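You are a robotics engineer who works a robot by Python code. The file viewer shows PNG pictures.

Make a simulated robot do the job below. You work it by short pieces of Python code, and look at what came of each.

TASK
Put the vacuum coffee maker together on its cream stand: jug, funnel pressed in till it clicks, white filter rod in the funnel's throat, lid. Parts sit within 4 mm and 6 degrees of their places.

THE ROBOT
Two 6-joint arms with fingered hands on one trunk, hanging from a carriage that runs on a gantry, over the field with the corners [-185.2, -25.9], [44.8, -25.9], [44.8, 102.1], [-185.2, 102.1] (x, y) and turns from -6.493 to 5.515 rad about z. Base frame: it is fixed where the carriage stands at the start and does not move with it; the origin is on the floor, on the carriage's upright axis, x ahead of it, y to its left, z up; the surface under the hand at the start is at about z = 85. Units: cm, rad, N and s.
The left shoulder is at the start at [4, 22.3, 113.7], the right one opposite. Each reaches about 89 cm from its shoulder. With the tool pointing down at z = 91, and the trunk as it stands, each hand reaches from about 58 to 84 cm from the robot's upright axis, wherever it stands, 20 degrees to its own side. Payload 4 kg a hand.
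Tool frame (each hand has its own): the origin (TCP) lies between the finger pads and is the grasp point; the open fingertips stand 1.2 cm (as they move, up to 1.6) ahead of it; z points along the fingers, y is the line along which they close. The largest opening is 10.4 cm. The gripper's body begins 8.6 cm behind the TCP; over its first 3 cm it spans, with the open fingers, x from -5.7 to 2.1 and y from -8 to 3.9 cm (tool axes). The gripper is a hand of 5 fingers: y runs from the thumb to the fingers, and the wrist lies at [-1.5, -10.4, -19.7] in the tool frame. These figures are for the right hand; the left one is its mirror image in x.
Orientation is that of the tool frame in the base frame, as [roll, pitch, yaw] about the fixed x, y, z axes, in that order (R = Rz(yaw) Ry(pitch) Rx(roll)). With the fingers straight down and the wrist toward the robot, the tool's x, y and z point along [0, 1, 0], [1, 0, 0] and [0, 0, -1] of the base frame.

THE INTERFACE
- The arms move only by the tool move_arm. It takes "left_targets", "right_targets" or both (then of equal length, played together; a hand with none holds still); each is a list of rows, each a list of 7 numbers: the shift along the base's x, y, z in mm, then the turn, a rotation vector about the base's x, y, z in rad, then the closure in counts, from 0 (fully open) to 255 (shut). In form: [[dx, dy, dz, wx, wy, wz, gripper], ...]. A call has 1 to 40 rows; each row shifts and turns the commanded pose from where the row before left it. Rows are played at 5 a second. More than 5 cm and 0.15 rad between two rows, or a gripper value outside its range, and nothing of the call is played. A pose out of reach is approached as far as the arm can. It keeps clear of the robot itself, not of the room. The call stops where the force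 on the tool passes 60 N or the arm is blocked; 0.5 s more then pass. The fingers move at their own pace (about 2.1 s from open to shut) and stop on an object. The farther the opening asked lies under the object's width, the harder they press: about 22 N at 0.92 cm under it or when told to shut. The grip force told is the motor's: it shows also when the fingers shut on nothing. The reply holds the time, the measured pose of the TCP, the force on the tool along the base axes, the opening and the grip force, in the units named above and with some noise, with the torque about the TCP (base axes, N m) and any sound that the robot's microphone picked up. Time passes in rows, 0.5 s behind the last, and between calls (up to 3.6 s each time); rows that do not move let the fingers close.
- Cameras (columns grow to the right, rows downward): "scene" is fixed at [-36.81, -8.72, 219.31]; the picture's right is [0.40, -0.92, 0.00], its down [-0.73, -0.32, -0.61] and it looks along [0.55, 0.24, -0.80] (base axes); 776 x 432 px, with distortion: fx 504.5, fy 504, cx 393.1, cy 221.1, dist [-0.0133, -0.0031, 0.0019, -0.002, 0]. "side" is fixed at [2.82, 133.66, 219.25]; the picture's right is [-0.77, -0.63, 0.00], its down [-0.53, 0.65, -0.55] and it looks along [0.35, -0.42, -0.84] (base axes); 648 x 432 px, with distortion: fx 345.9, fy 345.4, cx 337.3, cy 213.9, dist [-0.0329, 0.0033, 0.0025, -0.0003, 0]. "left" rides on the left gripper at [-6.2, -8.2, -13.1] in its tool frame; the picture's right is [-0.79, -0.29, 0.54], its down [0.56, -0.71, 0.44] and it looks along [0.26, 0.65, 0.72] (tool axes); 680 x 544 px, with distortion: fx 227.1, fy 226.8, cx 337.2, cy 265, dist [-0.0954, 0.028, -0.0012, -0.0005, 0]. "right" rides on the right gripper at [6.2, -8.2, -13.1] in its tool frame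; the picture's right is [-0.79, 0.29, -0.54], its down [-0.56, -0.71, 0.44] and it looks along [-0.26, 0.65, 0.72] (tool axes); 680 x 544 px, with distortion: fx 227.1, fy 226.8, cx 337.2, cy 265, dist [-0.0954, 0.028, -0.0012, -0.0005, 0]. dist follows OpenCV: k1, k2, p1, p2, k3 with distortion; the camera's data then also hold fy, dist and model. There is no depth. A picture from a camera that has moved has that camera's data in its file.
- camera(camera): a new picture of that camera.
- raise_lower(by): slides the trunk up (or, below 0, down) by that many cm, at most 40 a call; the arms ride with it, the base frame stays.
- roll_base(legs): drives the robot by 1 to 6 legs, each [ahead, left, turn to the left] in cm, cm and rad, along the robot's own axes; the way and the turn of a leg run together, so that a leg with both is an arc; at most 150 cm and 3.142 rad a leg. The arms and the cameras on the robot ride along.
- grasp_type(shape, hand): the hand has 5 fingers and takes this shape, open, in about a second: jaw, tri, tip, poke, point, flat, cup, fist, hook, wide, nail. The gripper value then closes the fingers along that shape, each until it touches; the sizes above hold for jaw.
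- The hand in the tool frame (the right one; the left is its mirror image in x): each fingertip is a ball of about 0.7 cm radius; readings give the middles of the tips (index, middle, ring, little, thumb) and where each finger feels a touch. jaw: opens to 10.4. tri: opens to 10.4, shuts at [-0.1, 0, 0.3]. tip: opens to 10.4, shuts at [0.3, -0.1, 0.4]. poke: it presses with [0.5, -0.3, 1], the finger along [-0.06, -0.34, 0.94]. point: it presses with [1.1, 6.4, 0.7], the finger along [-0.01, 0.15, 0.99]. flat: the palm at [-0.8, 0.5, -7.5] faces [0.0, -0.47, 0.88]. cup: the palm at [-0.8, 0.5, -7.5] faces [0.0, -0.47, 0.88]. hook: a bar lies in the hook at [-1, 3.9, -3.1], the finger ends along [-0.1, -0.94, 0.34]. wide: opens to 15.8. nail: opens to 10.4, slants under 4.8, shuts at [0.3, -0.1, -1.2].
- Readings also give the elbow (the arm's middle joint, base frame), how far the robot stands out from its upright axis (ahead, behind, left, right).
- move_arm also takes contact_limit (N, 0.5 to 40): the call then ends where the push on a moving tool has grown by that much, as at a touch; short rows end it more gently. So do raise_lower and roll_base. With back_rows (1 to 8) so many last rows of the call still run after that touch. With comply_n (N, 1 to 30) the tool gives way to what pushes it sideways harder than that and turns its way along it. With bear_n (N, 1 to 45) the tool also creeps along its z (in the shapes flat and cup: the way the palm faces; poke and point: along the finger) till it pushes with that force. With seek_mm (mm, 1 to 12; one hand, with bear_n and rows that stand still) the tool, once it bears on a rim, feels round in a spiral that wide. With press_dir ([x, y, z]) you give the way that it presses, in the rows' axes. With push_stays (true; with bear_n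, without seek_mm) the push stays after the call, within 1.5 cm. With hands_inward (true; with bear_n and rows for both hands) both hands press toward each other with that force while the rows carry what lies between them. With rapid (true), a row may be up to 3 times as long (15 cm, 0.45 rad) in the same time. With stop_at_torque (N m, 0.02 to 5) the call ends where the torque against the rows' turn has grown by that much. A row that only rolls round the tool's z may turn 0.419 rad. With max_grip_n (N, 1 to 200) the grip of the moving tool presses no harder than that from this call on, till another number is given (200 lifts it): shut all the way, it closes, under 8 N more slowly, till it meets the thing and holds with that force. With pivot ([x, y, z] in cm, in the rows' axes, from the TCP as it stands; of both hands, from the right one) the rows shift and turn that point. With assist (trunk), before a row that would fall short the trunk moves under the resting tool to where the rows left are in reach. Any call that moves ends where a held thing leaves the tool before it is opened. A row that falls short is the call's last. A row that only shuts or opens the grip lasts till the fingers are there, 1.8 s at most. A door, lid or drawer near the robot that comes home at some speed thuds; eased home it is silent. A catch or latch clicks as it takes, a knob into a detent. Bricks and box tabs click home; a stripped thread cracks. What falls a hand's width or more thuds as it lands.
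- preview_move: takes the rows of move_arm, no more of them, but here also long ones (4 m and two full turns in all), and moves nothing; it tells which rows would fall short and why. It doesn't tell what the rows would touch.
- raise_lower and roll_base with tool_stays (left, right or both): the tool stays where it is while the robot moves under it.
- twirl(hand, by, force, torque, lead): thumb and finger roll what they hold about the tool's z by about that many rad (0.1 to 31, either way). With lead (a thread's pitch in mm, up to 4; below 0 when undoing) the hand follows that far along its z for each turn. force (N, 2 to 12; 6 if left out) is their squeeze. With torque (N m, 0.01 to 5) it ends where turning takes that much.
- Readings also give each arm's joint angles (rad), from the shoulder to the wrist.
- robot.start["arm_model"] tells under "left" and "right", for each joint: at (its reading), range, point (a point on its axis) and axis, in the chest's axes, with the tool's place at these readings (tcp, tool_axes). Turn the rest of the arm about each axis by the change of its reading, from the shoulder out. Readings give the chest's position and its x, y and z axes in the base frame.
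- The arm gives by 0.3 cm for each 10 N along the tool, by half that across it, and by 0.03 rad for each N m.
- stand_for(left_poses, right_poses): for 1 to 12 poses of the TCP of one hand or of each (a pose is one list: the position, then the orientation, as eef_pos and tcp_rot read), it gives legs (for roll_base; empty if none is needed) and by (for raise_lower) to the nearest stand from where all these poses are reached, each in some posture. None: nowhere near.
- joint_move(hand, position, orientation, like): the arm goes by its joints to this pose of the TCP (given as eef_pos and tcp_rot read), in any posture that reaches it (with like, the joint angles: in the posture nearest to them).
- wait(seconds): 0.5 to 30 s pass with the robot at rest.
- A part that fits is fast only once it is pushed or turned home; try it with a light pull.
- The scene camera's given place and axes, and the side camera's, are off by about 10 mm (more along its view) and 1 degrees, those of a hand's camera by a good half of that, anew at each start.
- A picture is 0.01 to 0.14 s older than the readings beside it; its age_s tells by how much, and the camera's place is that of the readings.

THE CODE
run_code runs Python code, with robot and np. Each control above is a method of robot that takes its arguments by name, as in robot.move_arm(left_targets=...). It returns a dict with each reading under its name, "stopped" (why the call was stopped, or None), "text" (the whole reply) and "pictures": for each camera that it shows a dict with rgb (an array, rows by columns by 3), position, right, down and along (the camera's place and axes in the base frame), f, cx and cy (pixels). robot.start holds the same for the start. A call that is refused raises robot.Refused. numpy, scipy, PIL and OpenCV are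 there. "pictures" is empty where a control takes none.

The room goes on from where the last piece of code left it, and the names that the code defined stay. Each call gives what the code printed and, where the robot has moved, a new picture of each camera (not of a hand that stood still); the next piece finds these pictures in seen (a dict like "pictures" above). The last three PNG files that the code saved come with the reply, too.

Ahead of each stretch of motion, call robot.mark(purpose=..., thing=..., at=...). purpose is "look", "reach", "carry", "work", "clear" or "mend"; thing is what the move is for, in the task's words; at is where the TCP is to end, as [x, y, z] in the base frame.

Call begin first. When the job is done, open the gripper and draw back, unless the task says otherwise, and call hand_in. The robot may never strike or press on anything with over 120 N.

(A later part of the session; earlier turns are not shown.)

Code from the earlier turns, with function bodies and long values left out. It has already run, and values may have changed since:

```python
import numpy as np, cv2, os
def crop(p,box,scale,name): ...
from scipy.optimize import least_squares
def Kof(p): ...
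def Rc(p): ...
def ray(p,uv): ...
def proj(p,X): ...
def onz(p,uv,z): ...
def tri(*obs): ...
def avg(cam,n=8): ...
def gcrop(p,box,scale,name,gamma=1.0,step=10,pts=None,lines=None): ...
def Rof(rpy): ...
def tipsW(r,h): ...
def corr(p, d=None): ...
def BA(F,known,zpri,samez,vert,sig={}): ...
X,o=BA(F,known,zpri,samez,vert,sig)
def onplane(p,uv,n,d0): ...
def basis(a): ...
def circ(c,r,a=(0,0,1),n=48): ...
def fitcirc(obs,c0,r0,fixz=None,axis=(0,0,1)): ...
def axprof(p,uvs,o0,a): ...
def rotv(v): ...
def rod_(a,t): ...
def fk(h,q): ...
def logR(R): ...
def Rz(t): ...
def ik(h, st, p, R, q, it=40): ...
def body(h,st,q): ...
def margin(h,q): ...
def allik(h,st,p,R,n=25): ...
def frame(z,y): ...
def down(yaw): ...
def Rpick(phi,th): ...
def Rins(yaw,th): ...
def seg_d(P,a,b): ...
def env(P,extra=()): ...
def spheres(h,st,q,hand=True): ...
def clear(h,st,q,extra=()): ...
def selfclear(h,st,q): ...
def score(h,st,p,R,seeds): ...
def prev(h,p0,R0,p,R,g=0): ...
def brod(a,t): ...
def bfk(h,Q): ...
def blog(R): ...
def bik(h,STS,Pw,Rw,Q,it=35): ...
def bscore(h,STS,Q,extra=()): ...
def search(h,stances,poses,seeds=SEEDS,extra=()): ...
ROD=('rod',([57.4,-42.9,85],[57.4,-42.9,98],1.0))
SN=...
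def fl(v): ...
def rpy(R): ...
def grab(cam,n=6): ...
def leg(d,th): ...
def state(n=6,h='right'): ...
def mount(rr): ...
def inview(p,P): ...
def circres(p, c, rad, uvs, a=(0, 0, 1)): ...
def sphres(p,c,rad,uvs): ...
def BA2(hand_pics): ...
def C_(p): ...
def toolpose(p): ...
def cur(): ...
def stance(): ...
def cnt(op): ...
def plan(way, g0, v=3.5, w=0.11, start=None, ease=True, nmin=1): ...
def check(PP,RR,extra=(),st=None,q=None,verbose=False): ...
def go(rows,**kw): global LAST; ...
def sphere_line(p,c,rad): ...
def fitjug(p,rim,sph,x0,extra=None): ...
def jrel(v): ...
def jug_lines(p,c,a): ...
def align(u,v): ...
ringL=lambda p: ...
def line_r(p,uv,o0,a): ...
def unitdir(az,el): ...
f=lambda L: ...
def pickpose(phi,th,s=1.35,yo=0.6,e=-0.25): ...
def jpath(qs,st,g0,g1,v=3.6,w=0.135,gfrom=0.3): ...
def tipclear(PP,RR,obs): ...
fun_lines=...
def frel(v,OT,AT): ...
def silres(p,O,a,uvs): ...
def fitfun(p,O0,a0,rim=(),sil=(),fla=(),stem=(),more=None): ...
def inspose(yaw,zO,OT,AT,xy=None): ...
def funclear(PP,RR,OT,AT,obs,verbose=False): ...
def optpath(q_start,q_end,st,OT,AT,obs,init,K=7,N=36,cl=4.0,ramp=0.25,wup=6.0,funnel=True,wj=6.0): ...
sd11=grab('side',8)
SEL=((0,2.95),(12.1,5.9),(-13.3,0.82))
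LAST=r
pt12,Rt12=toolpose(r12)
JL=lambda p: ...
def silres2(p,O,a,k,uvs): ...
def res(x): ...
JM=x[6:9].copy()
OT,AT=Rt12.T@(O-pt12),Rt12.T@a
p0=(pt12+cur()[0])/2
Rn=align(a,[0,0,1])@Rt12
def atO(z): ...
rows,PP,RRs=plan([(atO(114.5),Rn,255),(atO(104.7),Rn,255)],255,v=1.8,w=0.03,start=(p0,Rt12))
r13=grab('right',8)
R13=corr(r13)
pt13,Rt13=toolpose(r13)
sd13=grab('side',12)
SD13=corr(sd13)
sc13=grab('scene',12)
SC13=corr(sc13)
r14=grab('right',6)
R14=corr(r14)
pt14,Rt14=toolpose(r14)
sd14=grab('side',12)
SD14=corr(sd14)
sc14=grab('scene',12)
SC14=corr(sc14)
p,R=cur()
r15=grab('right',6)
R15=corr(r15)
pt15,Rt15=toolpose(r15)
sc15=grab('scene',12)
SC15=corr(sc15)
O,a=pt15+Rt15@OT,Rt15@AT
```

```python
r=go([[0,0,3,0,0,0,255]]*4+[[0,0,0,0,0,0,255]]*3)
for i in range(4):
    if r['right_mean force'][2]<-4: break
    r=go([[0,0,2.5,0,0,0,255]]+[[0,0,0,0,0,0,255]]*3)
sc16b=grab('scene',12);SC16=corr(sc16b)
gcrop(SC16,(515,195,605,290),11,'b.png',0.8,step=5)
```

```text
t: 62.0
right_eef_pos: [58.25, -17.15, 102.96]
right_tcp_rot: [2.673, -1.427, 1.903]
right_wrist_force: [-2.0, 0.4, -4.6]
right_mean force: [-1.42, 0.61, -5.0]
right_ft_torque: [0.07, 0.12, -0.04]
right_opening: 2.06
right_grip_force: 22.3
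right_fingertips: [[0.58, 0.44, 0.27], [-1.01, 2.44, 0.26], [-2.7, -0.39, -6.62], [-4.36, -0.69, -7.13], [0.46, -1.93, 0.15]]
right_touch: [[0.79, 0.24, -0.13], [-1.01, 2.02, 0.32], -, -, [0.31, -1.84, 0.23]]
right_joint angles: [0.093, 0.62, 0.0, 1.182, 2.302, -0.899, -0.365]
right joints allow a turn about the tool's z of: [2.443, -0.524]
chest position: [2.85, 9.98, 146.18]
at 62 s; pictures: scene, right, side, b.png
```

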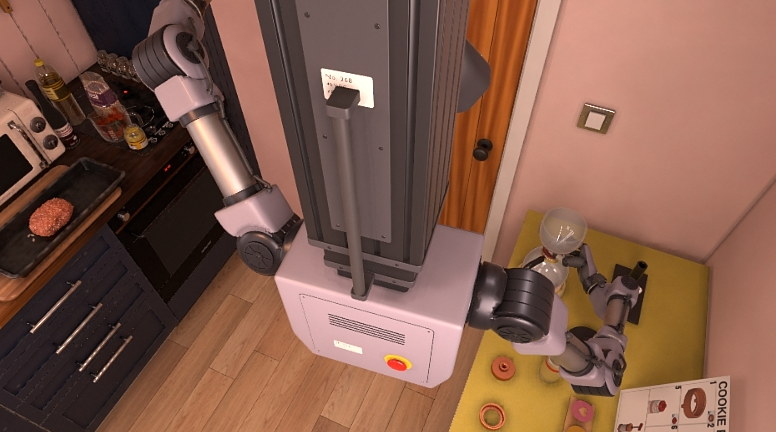

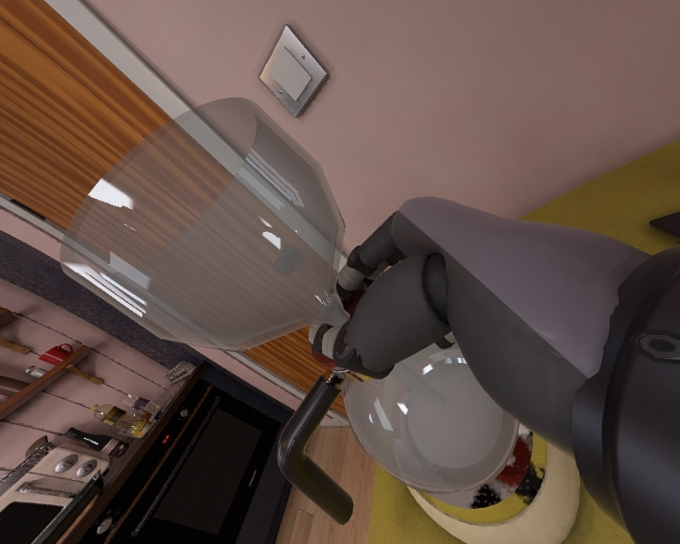

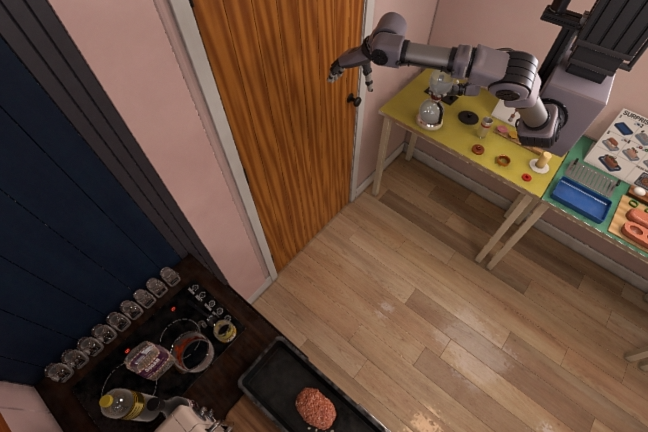

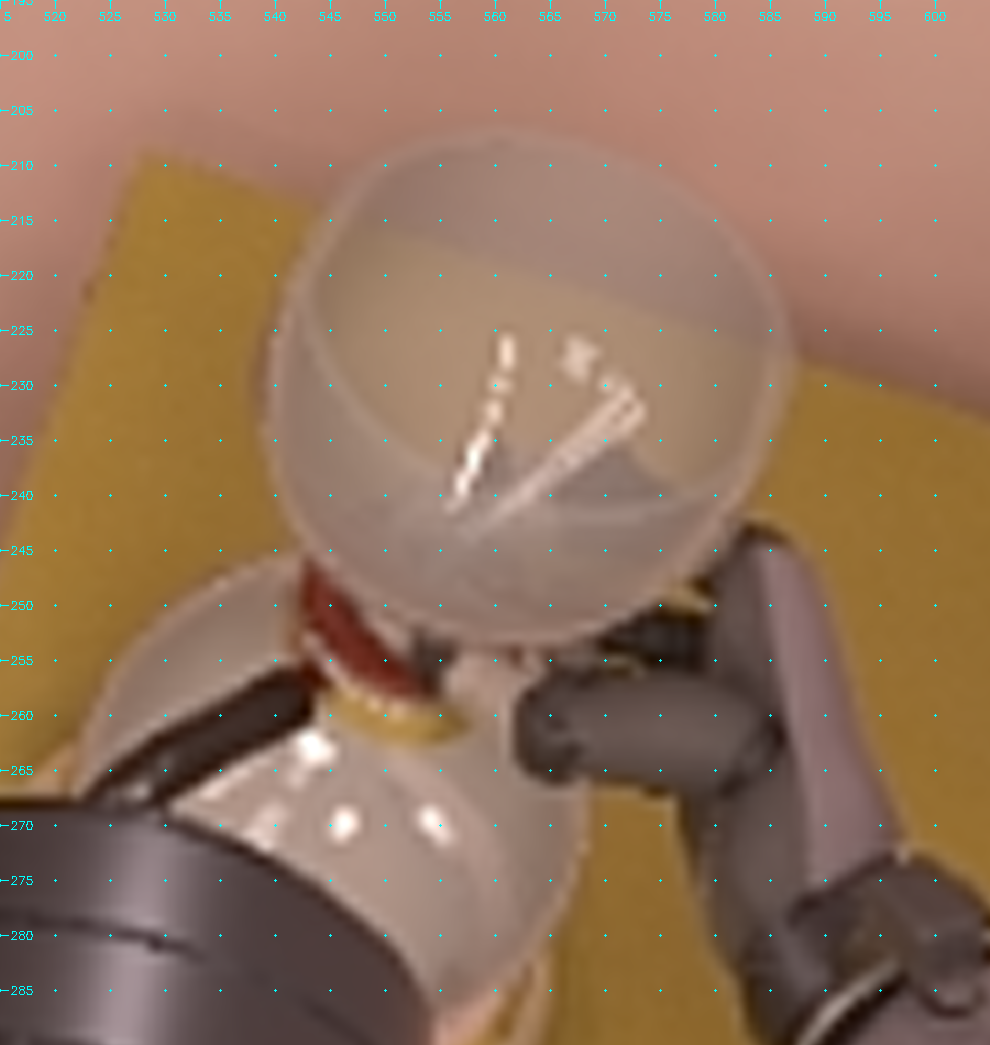

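```python
r16=grab('right',8);R16=corr(r16);pt16,Rt16=toolpose(r16)
gcrop(R14,(330,330,600,544),4.3,'a.png',0.7,step=10)
gcrop(R16,(330,330,600,544),4.3,'b.png',0.7,step=10)
gcrop(R16,(50,85,370,380),3.7,'c.png',0.8,step=10)
print(pt14,pt16,cur()[0],logR(Rt16@Rt14.T))
```

```text
[ 58.25  -17.163 103.13 ] [ 58.202 -17.082 102.823] [ 58.25 -17.15 102.96] [ 0.001  0.005 -0.001]
at 62 s; pictures: a.png, b.png, c.png
```

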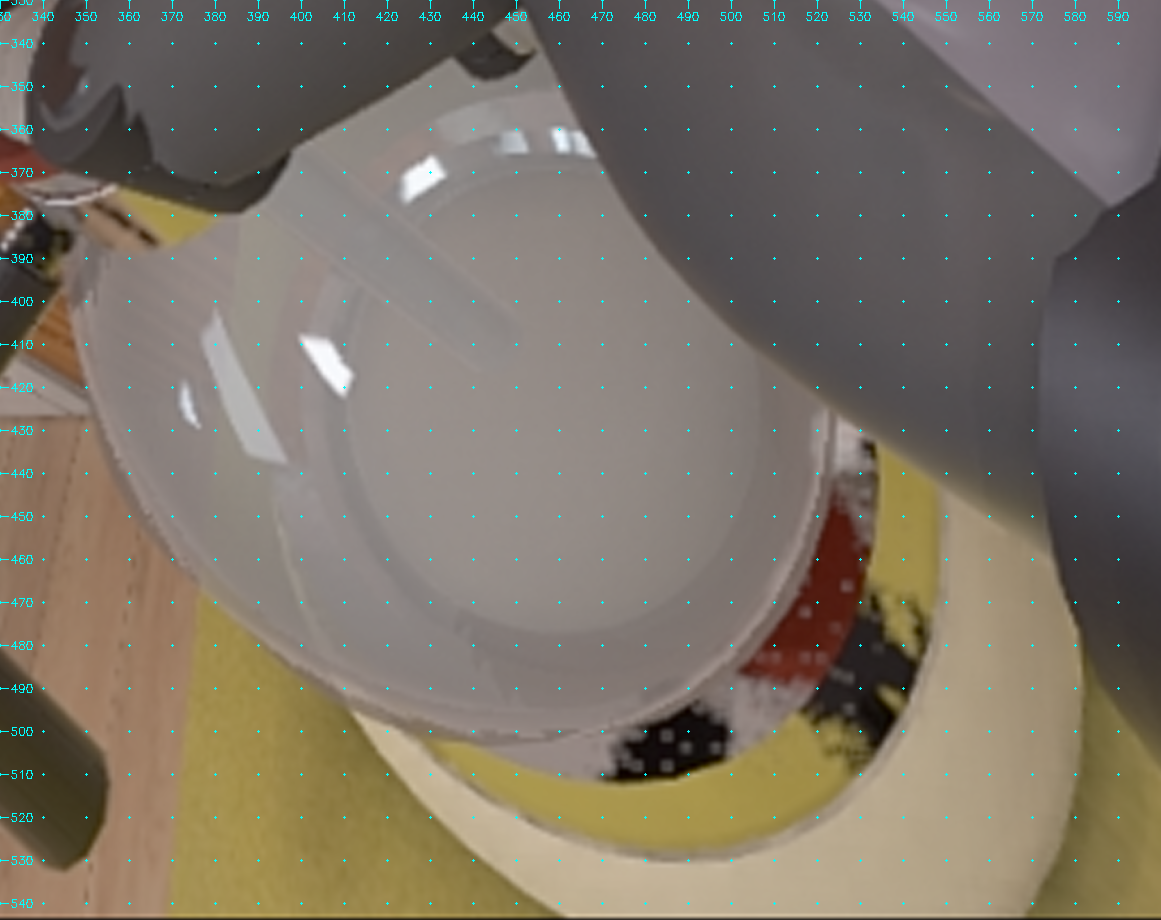

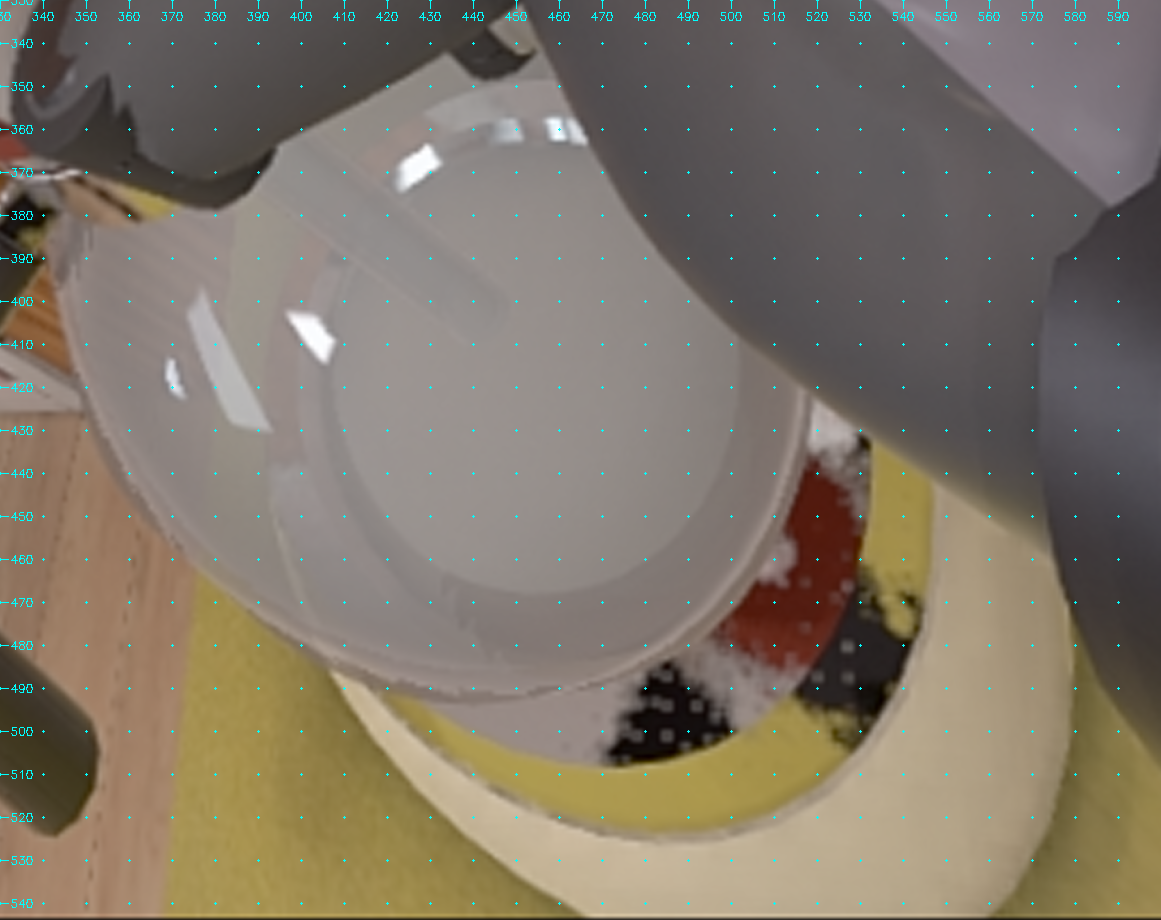

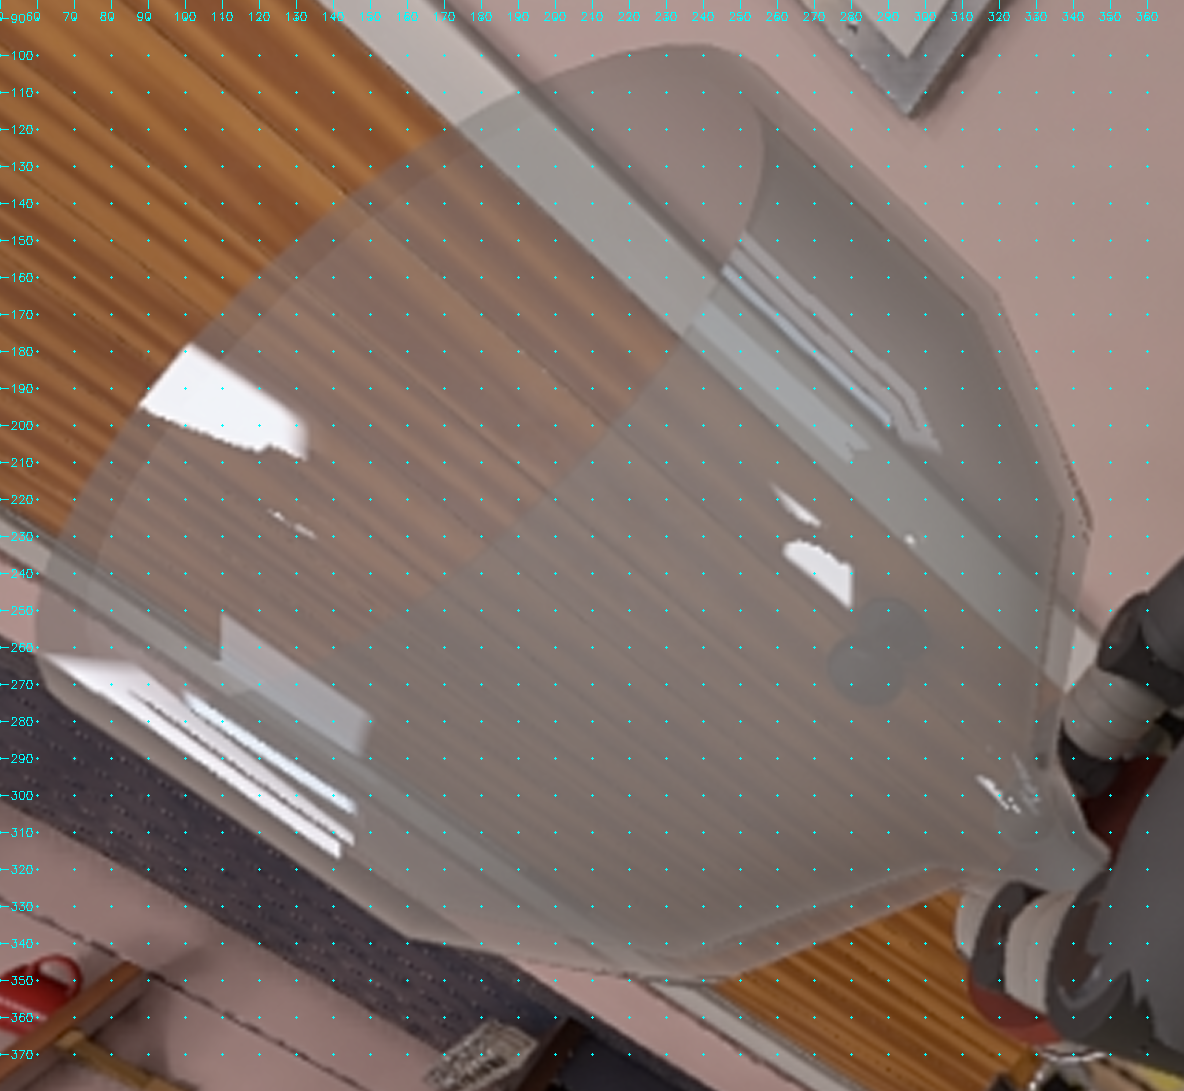

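```python
def fit_stand(p,top,bot,base):
    def res(x):
        r=list(circres(p,[x[0],x[1],87.83],x[2],top))+list(circres(p,[x[0],x[1],87.0],x[3],bot))+list(circres(p,[x[0],x[1],85.35],x[4],base)*0.5)
        return r+[(x[2]-6.36)/0.01,(x[3]-6.86)/0.1,(x[4]-7.9)/0.1]
    o=least_squares(res,[57.5,-17.4,6.36,6.9,7.9]);return o.x,np.sqrt(np.mean(o.fun**2))
def fit_sph(p,u,z=None):
    o=least_squares(lambda x:list(sphres(p,x,6.77,u))+[(x[2]-(z or 92.35))/0.1],[57.5,-17.4,92.4]);return o.x,np.sqrt(np.mean(o.fun**2))
print('before',fit_stand(R14,[(470,511.7),(500,507),(520,494),(530,475),(534.5,445)],[(432,506),(460,524),(490,529.7),(520,522),(540,500),(548.5,460)],[(413,497),(435,521),(463,543),(570,540),(580,515),(582,495)]),fit_sph(R14,[(347,400),(356,435),(376,465),(400,487),(430,500),(455,503),(490,494),(510,476),(521,452),(524,430)]))
sph16=[(343,397),(352,430),(372,458),(398,479),(425,491),(445,493.5),(480,486),(502,470),(514,447),(518.5,422)]
print('now',fit_stand(R16,[(440,500),(470,508.5),(500,503),(518,490),(529,470),(533,440)],[(422,495),(450,515),(487,525.7),(520,517),(539,497),(547,455)],[(407,487),(435,519),(468,543),(560,543),(576,515),(580,487)]),fit_sph(R16,sph16,92.55))
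O,a,e=fitfun(R16,np.array([57.4,-17.4,102.3]),np.array([0,0,1.]),rim=[(59.5,255),(66,228),(88,194),(100.5,177.5),(140,139),(175,117),(205,103),(238,97),(245,159),(222,190)],sil=[(290,134),(320,166),(335,200),(345,227),(110,303),(159,338),(205,347),(240,351),(280,338)],stem=[(405,364),(440,391),(395,378),(438,408)])
print(O,a,e,O-9.7*a)
sd16=grab('side',12);SD16=corr(sd16)
d=np.abs(SD16['f32']-SD14['f32']);
gcrop(SD16,(410,50,470,135),12,'c.png',0.7,step=5)
```

```text
before (array([ 57.351, -17.363,   6.36 ,   6.877,   7.792]), np.float64(0.7275063120874149)) (array([ 57.498, -17.575,  92.246]), np.float64(0.7180901640180879))
now (array([ 57.363, -17.353,   6.36 ,   6.884,   7.779]), np.float64(0.77118209033652)) (array([ 57.717, -17.469,  92.493]), np.float64(0.6449353110827061))
[ 57.653 -17.357 102.356] [-0.022 -0.019  1.   ] [ 0.4 -0.1  0.6 -0.4 -1.5  0.1  0.5  0.7 -0.   0.1  1.1 -0.2  0.8  0.1  0.2  0.7  1.3  0.2 -1.7 -1.9 -0.9 -0.6 -2.1] [ 57.869 -17.171  92.661]
at 62 s; pictures: c.png
```

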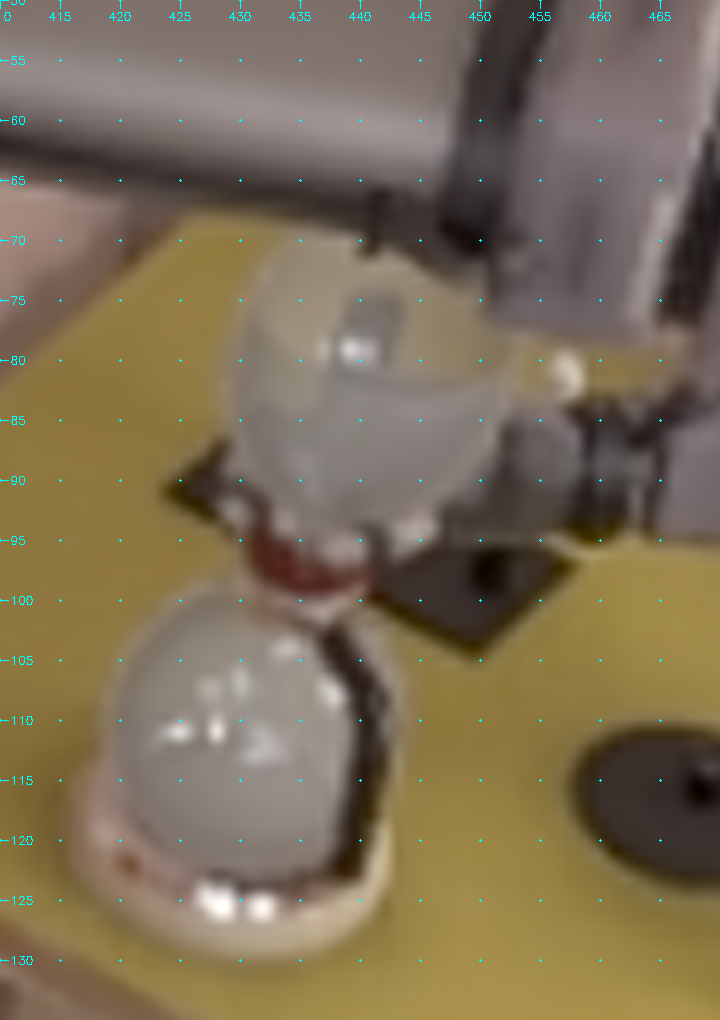

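```python
robot.mark(purpose='carry',thing='jug with funnel',at=[58.1,-17.15,102.7])
r=go([[-0.7,0,0,-0.007,0.014,0,255]]*2+[[0,0,-1.5,0,0,0,255]]*3+[[0,0,0,0,0,0,255]]*3)
r17=grab('right',8);R17=corr(r17);pt17,Rt17=toolpose(r17);sc17=grab('scene',12);SC17=corr(sc17)
gcrop(R17,(330,330,600,544),4.3,'b.png',0.7,step=10)
gcrop(SC17,(515,195,605,290),11,'c.png',0.8,step=5)
```

```text
t: 63.7
right_eef_pos: [58.11, -17.12, 102.6]
right_tcp_rot: [2.895, -1.415, 1.687]
right_wrist_force: [0.1, 2.3, 2.9]
right_mean force: [0.13, 1.98, 1.75]
right_ft_torque: [0.14, 0.16, 0.0]
right_opening: 2.18
right_grip_force: 22.0
right_fingertips: [[0.58, 0.44, 0.27], [-1.01, 2.44, 0.26], [-2.7, -0.39, -6.62], [-4.36, -0.69, -7.13], [0.49, -1.87, 0.24]]
right_touch: [[0.79, 0.19, -0.22], [-0.92, 2.0, 0.23], -, -, [0.32, -1.83, 0.34]]
right_joint angles: [0.08, 0.623, 0.0, 1.213, 2.258, -0.876, -0.316]
right joints allow a turn about the tool's z of: [2.269, -0.524]
chest position: [2.89, 9.98, 146.19]
at 64 s; pictures: scene, side, b.png, c.png
```

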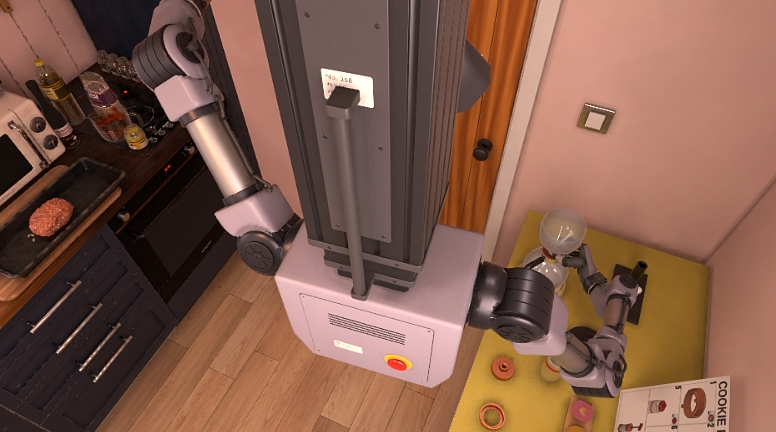

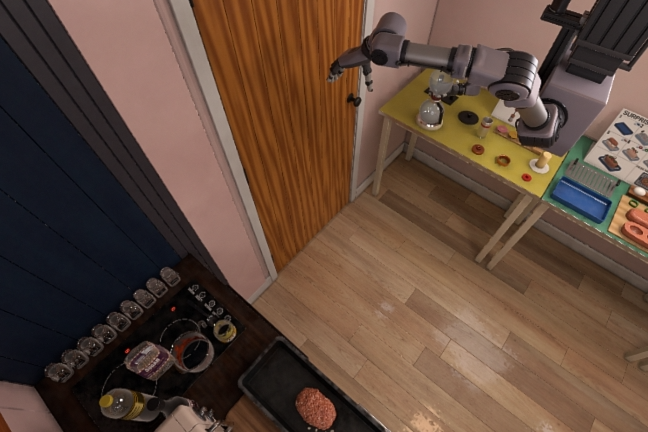

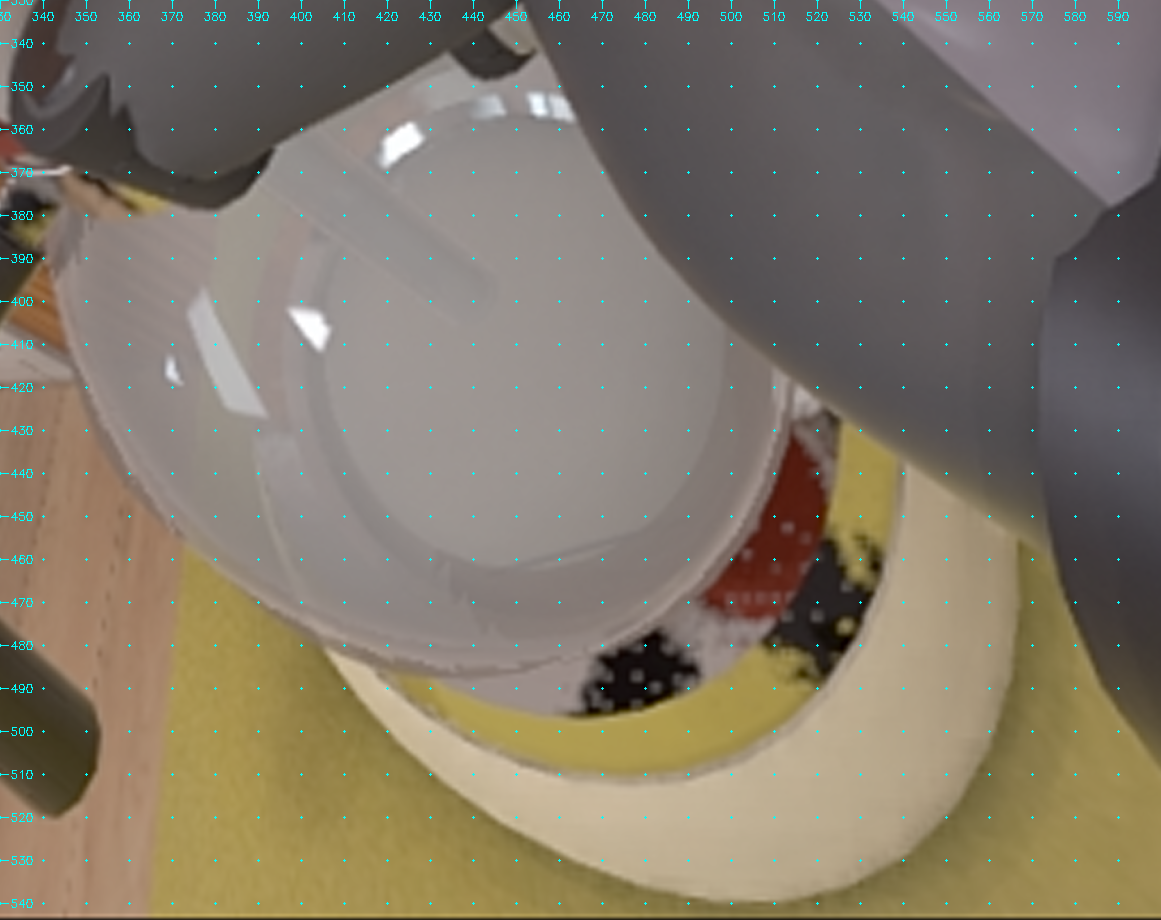

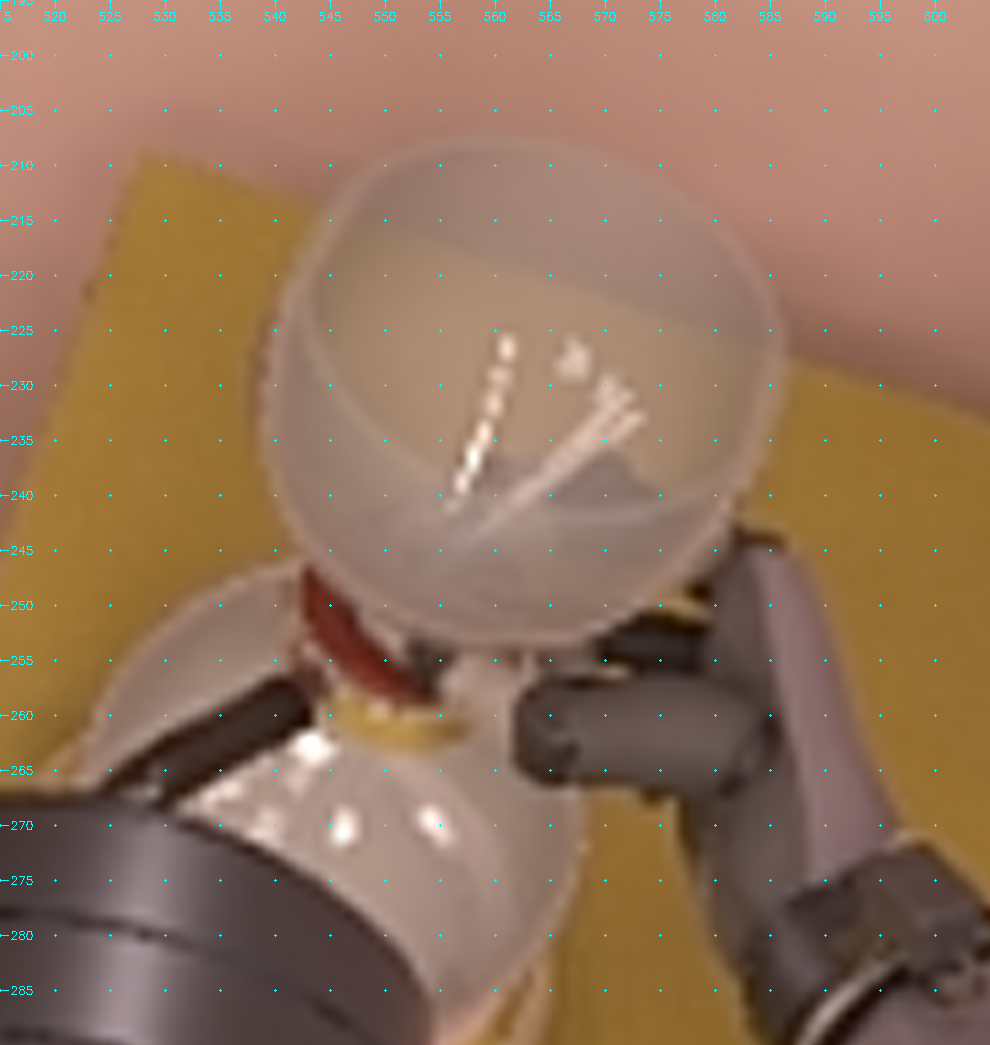

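```python
sc11=None
sd17=grab('side',16);SD17=corr(sd17)
gcrop(SD17,(440,70,470,105),25,'a.png',0.7,step=5,pts=proj(SD17,[X['rod_top'],X['rod_ball']]))
gcrop(corr(sd11),(440,70,470,105),25,'b.png',0.7,step=5,pts=proj(SD17,[X['rod_top'],X['rod_ball']]))
st=stance();qA,_=ik('right',st,*cur(),np.array(LAST['right_joint angles']))
RODP=np.array([56.7,-42.6,98.0])
AX=np.array([57.42,-17.38])
MAK=[('jug',([*AX,92.4],[*AX,95],6.8)),('neck',([*AX,95],[*AX,100],2.9)),('bowl',([*AX,110.5],[*AX,111],6.3)),('rod',([*RODP[:2],85],RODP,1.0))]
p0,R0=cur()
for yw in (0,0.3,0.6,0.9):
    o=[]
    for p in (RODP,RODP+[0,0,7],[*AX,129],[*AX,112],[41.2,-34.4,88.2],[*AX,117]):
        q_,e=ik('right',st,p,down(yw),SN[0],80);s=bscore('right',np.array([st]),q_[None]);o.append((round(e,1),float(s[1][0].round(1)),float(s[2][0].round(2))))
    print(yw,o)
YR=0.5
dirb=-np.array([R0[0,2],R0[1,2],0]);dirb/=np.linalg.norm(dirb)
q1,e=ik('right',st,p0+4*dirb,R0,qA);q2,e=ik('right',st,p0+8.5*dirb+[0,0,0.7],R0@rod_([0,1,0],-0.12),q1)
qB,e=ik('right',st,RODP+[0,0,7.5],down(YR),SN[0],80);print(qA,q2,qB)
qm=(q2+qB)/2;b=body('right',st,qm);print(b[0]);qm,e=ik('right',st,[57,-35,106],b[1],qm)
rows,PP,RRs=jpath([qA,q1,q2,qm,qB],st,cnt(8.5),cnt(5.5),v=3,w=0.13,gfrom=0.4)
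Qs=check(PP,RRs,MAK,verbose=True);print(tipclear(PP[4:],RRs[4:],MAK))
```

```text
0 [(np.float64(0.0), 10.7, 1.08), (np.float64(0.0), 16.2, 0.9), (np.float64(3.1), 17.1, 0.0), (np.float64(0.0), 12.6, 0.4), (np.float64(0.0), 2.1, 0.65), (np.float64(0.0), 12.6, 0.25)]
0.3 [(np.float64(0.0), 10.2, 1.11), (np.float64(0.0), 14.4, 0.99), (np.float64(0.0), 17.0, 0.0), (np.float64(0.0), 12.6, 0.45), (np.float64(0.0), 2.6, 0.66), (np.float64(0.0), 12.9, 0.31)]
0.6 [(np.float64(0.0), 9.5, 0.93), (np.float64(0.0), 11.8, 0.91), (np.float64(0.0), 19.1, 0.12), (np.float64(0.0), 13.7, 0.47), (np.float64(0.0), 4.3, 0.72), (np.float64(0.0), 14.7, 0.37)]
0.9 [(np.float64(0.0), 9.0, 0.68), (np.float64(0.0), 9.8, 0.64), (np.float64(0.0), 21.0, 0.14), (np.float64(0.0), 14.8, 0.43), (np.float64(0.0), 6.6, 0.83), (np.float64(0.0), 16.2, 0.35)]
[ 0.081  0.627  0.     1.21   2.26  -0.88  -0.315] [ 0.071  0.786  0.     1.129  2.317 -0.949 -0.354] [ 0.08   1.027  0.     1.433  1.367 -1.022 -0.597]
[ 55.798 -32.141 101.918]
n 16 ikerr 0.02 env 1.1 @ 0 jmargin 0.53 @ 2 min|q5| 0.88 maxdq 0.09 end [ 0.08  1.03  0.    1.43  1.37 -1.02 -0.6 ]
   [ 58.1 -17.1 102.6] [ 0.08  0.63  0.    1.21  2.26 -0.88 -0.31] 1.1
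   [ 57.9 -18.1 102.4] [ 0.1   0.63  0.    1.15  2.3  -0.93 -0.35] 1.8
   [ 57.6 -20.1 102.4] [ 0.11  0.67  0.    1.1   2.34 -0.97 -0.37] 3.7
   [ 57.3 -23.  102.8] [ 0.09  0.73  0.    1.1   2.33 -0.96 -0.37] 6.1
   [ 57.  -25.8 103.5] [ 0.07  0.79  0.    1.13  2.31 -0.95 -0.35] 5.3
   [ 57.2 -27.9 104.7] [ 0.08  0.85  0.    1.16  2.25 -0.96 -0.36] 5.1
   [ 57.2 -29.5 105.4] [ 0.1   0.89  0.    1.18  2.18 -0.99 -0.38] 5.8
   [ 57.2 -31.  105.8] [ 0.11  0.92  0.    1.19  2.1  -1.01 -0.4 ] 6.8
   [ 57.1 -32.6 106. ] [ 0.13  0.95  0.    1.21  2.02 -1.04 -0.42] 8.0
   [ 57.  -34.2 106.1] [ 0.14  0.97  0.    1.23  1.93 -1.05 -0.45] 9.0
   [ 57.  -35.8 105.9] [ 0.14  0.98  0.    1.25  1.84 -1.05 -0.47] 9.9
   [ 56.9 -37.3 105.8] [ 0.13  1.    0.    1.28  1.75 -1.05 -0.49] 10.8
   [ 56.8 -38.7 105.7] [ 0.13  1.01  0.    1.32  1.65 -1.05 -0.52] 11.0
   [ 56.7 -40.2 105.6] [ 0.12  1.02  0.    1.35  1.56 -1.05 -0.54] 11.3
   [ 56.7 -41.4 105.6] [ 0.1   1.02  0.    1.39  1.47 -1.04 -0.57] 11.8
   [ 56.7 -42.2 105.5] [ 0.09  1.03  0.    1.42  1.4  -1.03 -0.59] 12.3
   [ 56.7 -42.6 105.5] [ 0.08  1.03  0.    1.43  1.37 -1.02 -0.6 ] 12.6
{'tube': 8.3, 'jug': 4.1, 'neck': 5.2, 'bowl': 3.7, 'rod': 5.5}
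at 64 s; pictures: a.png, b.png
```

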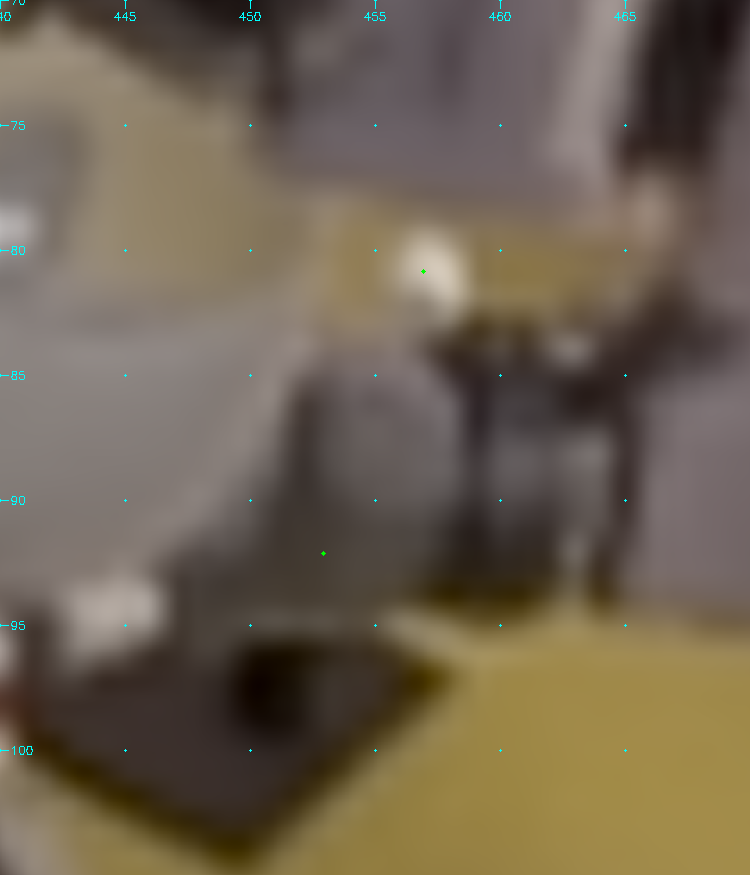

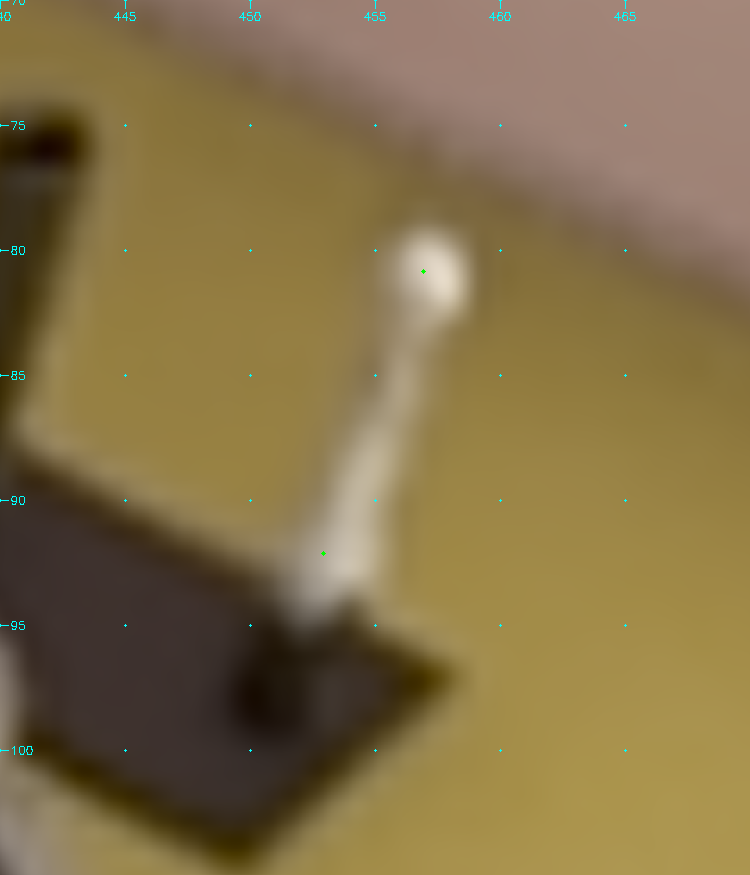

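```python
YR=0.7;RODP=np.array([56.9,-42.7,98.0])
robot.mark(purpose='clear',thing='funnel',at=fl(p0+8.5*dirb+[0,0,0.7]))
r=go([[0,0,0,0,0,0,cnt(8.5)]])
p0,R0=cur();st=stance();qA,_=ik('right',st,p0,R0,np.array(LAST['right_joint angles']))
q1,e=ik('right',st,p0+4*dirb,R0,qA);q2,e=ik('right',st,p0+8.5*dirb+[0,0,0.7],R0@rod_([0,1,0],-0.12),q1)
qB,e=ik('right',st,RODP+[0,0,7.5],down(YR),qB,80)
qm=(q2+qB)/2;b=body('right',st,qm);qm,e=ik('right',st,[57,-35,106],b[1],qm)
rows,PP,RRs=jpath([qA,q1,q2,qm,qB],st,cnt(8.5),cnt(6.5),v=2.8,w=0.13,gfrom=0.45)
Qs=check(PP,RRs,MAK);print(tipclear(PP[4:],RRs[4:],MAK))
if r['right_opening']>7.5 and 'right_touch' not in r:
    robot.mark(purpose='reach',thing='white filter rod',at=fl(RODP+[0,0,0.3]))
    r=go(rows)
    r18=grab('right',8);R18=corr(r18);pt18,Rt18=toolpose(r18)
    gcrop(R18,(230,290,340,420),9,'a.png',0.6,step=5,pts=proj(R18,[X['rod_top'],X['rod_ball']]))
    sc18=grab('scene',12);SC18=corr(sc18);sd18=grab('side',12);SD18=corr(sd18)
    gcrop(SC18,(515,195,665,320),8,'b.png',0.8,step=5,pts=proj(SC18,[X['rod_top'],X['rod_ball']]))
```

```text
t: 66.7
right_eef_pos: [58.19, -16.89, 103.05]
right_tcp_rot: [2.996, -1.426, 1.584]
right_wrist_force: [0.0, 1.3, 8.0]
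right_mean force: [0.77, 0.15, 3.35]
right_ft_torque: [0.06, 0.52, -0.02]
right_opening: 9.15
right_grip_force: 0.0
right_fingertips: [[1.02, 4.99, 0.42], [-1.05, 5.5, 0.36], [-2.65, -0.71, -5.64], [-4.17, -0.89, -6.17], [0.17, -6.18, 0.08]]
right_touch: [-, -, -, -, [-0.34, -6.06, 0.11]]
right_joint angles: [0.079, 0.625, 0.0, 1.229, 2.246, -0.866, -0.279]
right joints allow a turn about the tool's z of: [2.443, -0.524]
chest position: [2.87, 9.83, 146.17]
n 18 ikerr 0.01 env 1.1 @ 0 jmargin 0.53 @ 3 min|q5| 0.86 maxdq 0.08 end [ 0.21  0.98  0.    1.31  1.43 -1.19 -0.88]
{'tube': 8.8, 'jug': 3.4, 'neck': 4.2, 'bowl': 2.6, 'rod': 5.2}
at 67 s; pictures: scene, right, side
```

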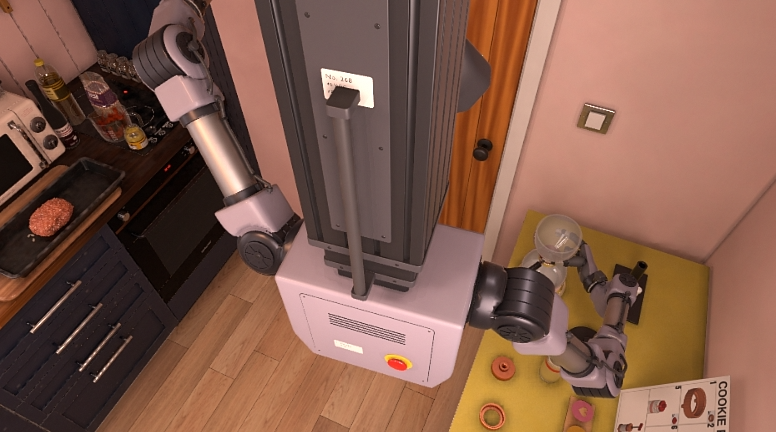

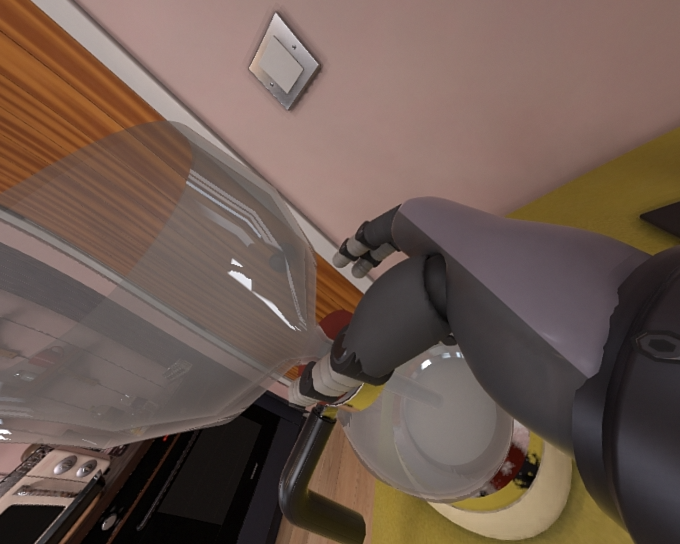

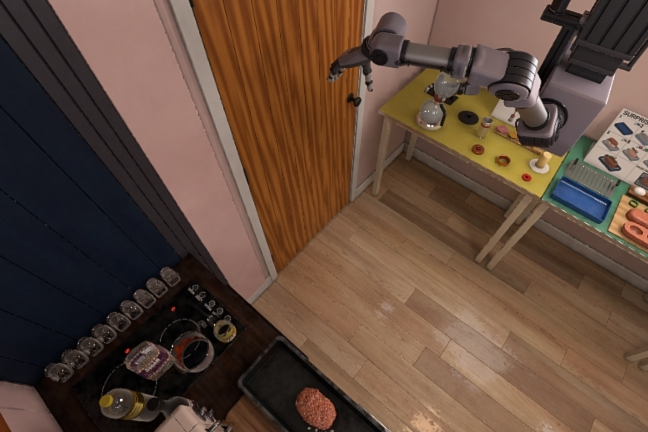

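```python
r18=grab('right',8);R18=corr(r18);pt18,Rt18=toolpose(r18);sc18=grab('scene',12);SC18=corr(sc18);sd18=grab('side',12);SD18=corr(sd18)
TW=tipsW(LAST,'right');tch=cur()[0]+cur()[1]@np.array(LAST['right_touch'][4]);print(TW,tch)
gcrop(R18,(250,270,450,470),5.5,'a.png',0.6,step=10,pts=proj(R18,np.vstack([TW,tch])))
gcrop(SC18,(515,200,605,295),11,'b.png',0.8,step=5,pts=proj(SC18,np.vstack([TW,tch])))
gcrop(SD18,(410,60,470,135),14,'c.png',0.7,step=5,pts=proj(SD18,np.vstack([TW,tch])))
```

```text
[[ 63.19  -16.982 104.104]
 [ 63.691 -17.406 102.075]
 [ 56.746 -22.712 101.218]
 [ 56.5   -23.428  99.786]
 [ 52.074 -15.981 103.077]] [ 52.198 -16.04  102.571]
at 67 s; pictures: a.png, b.png, c.png
```

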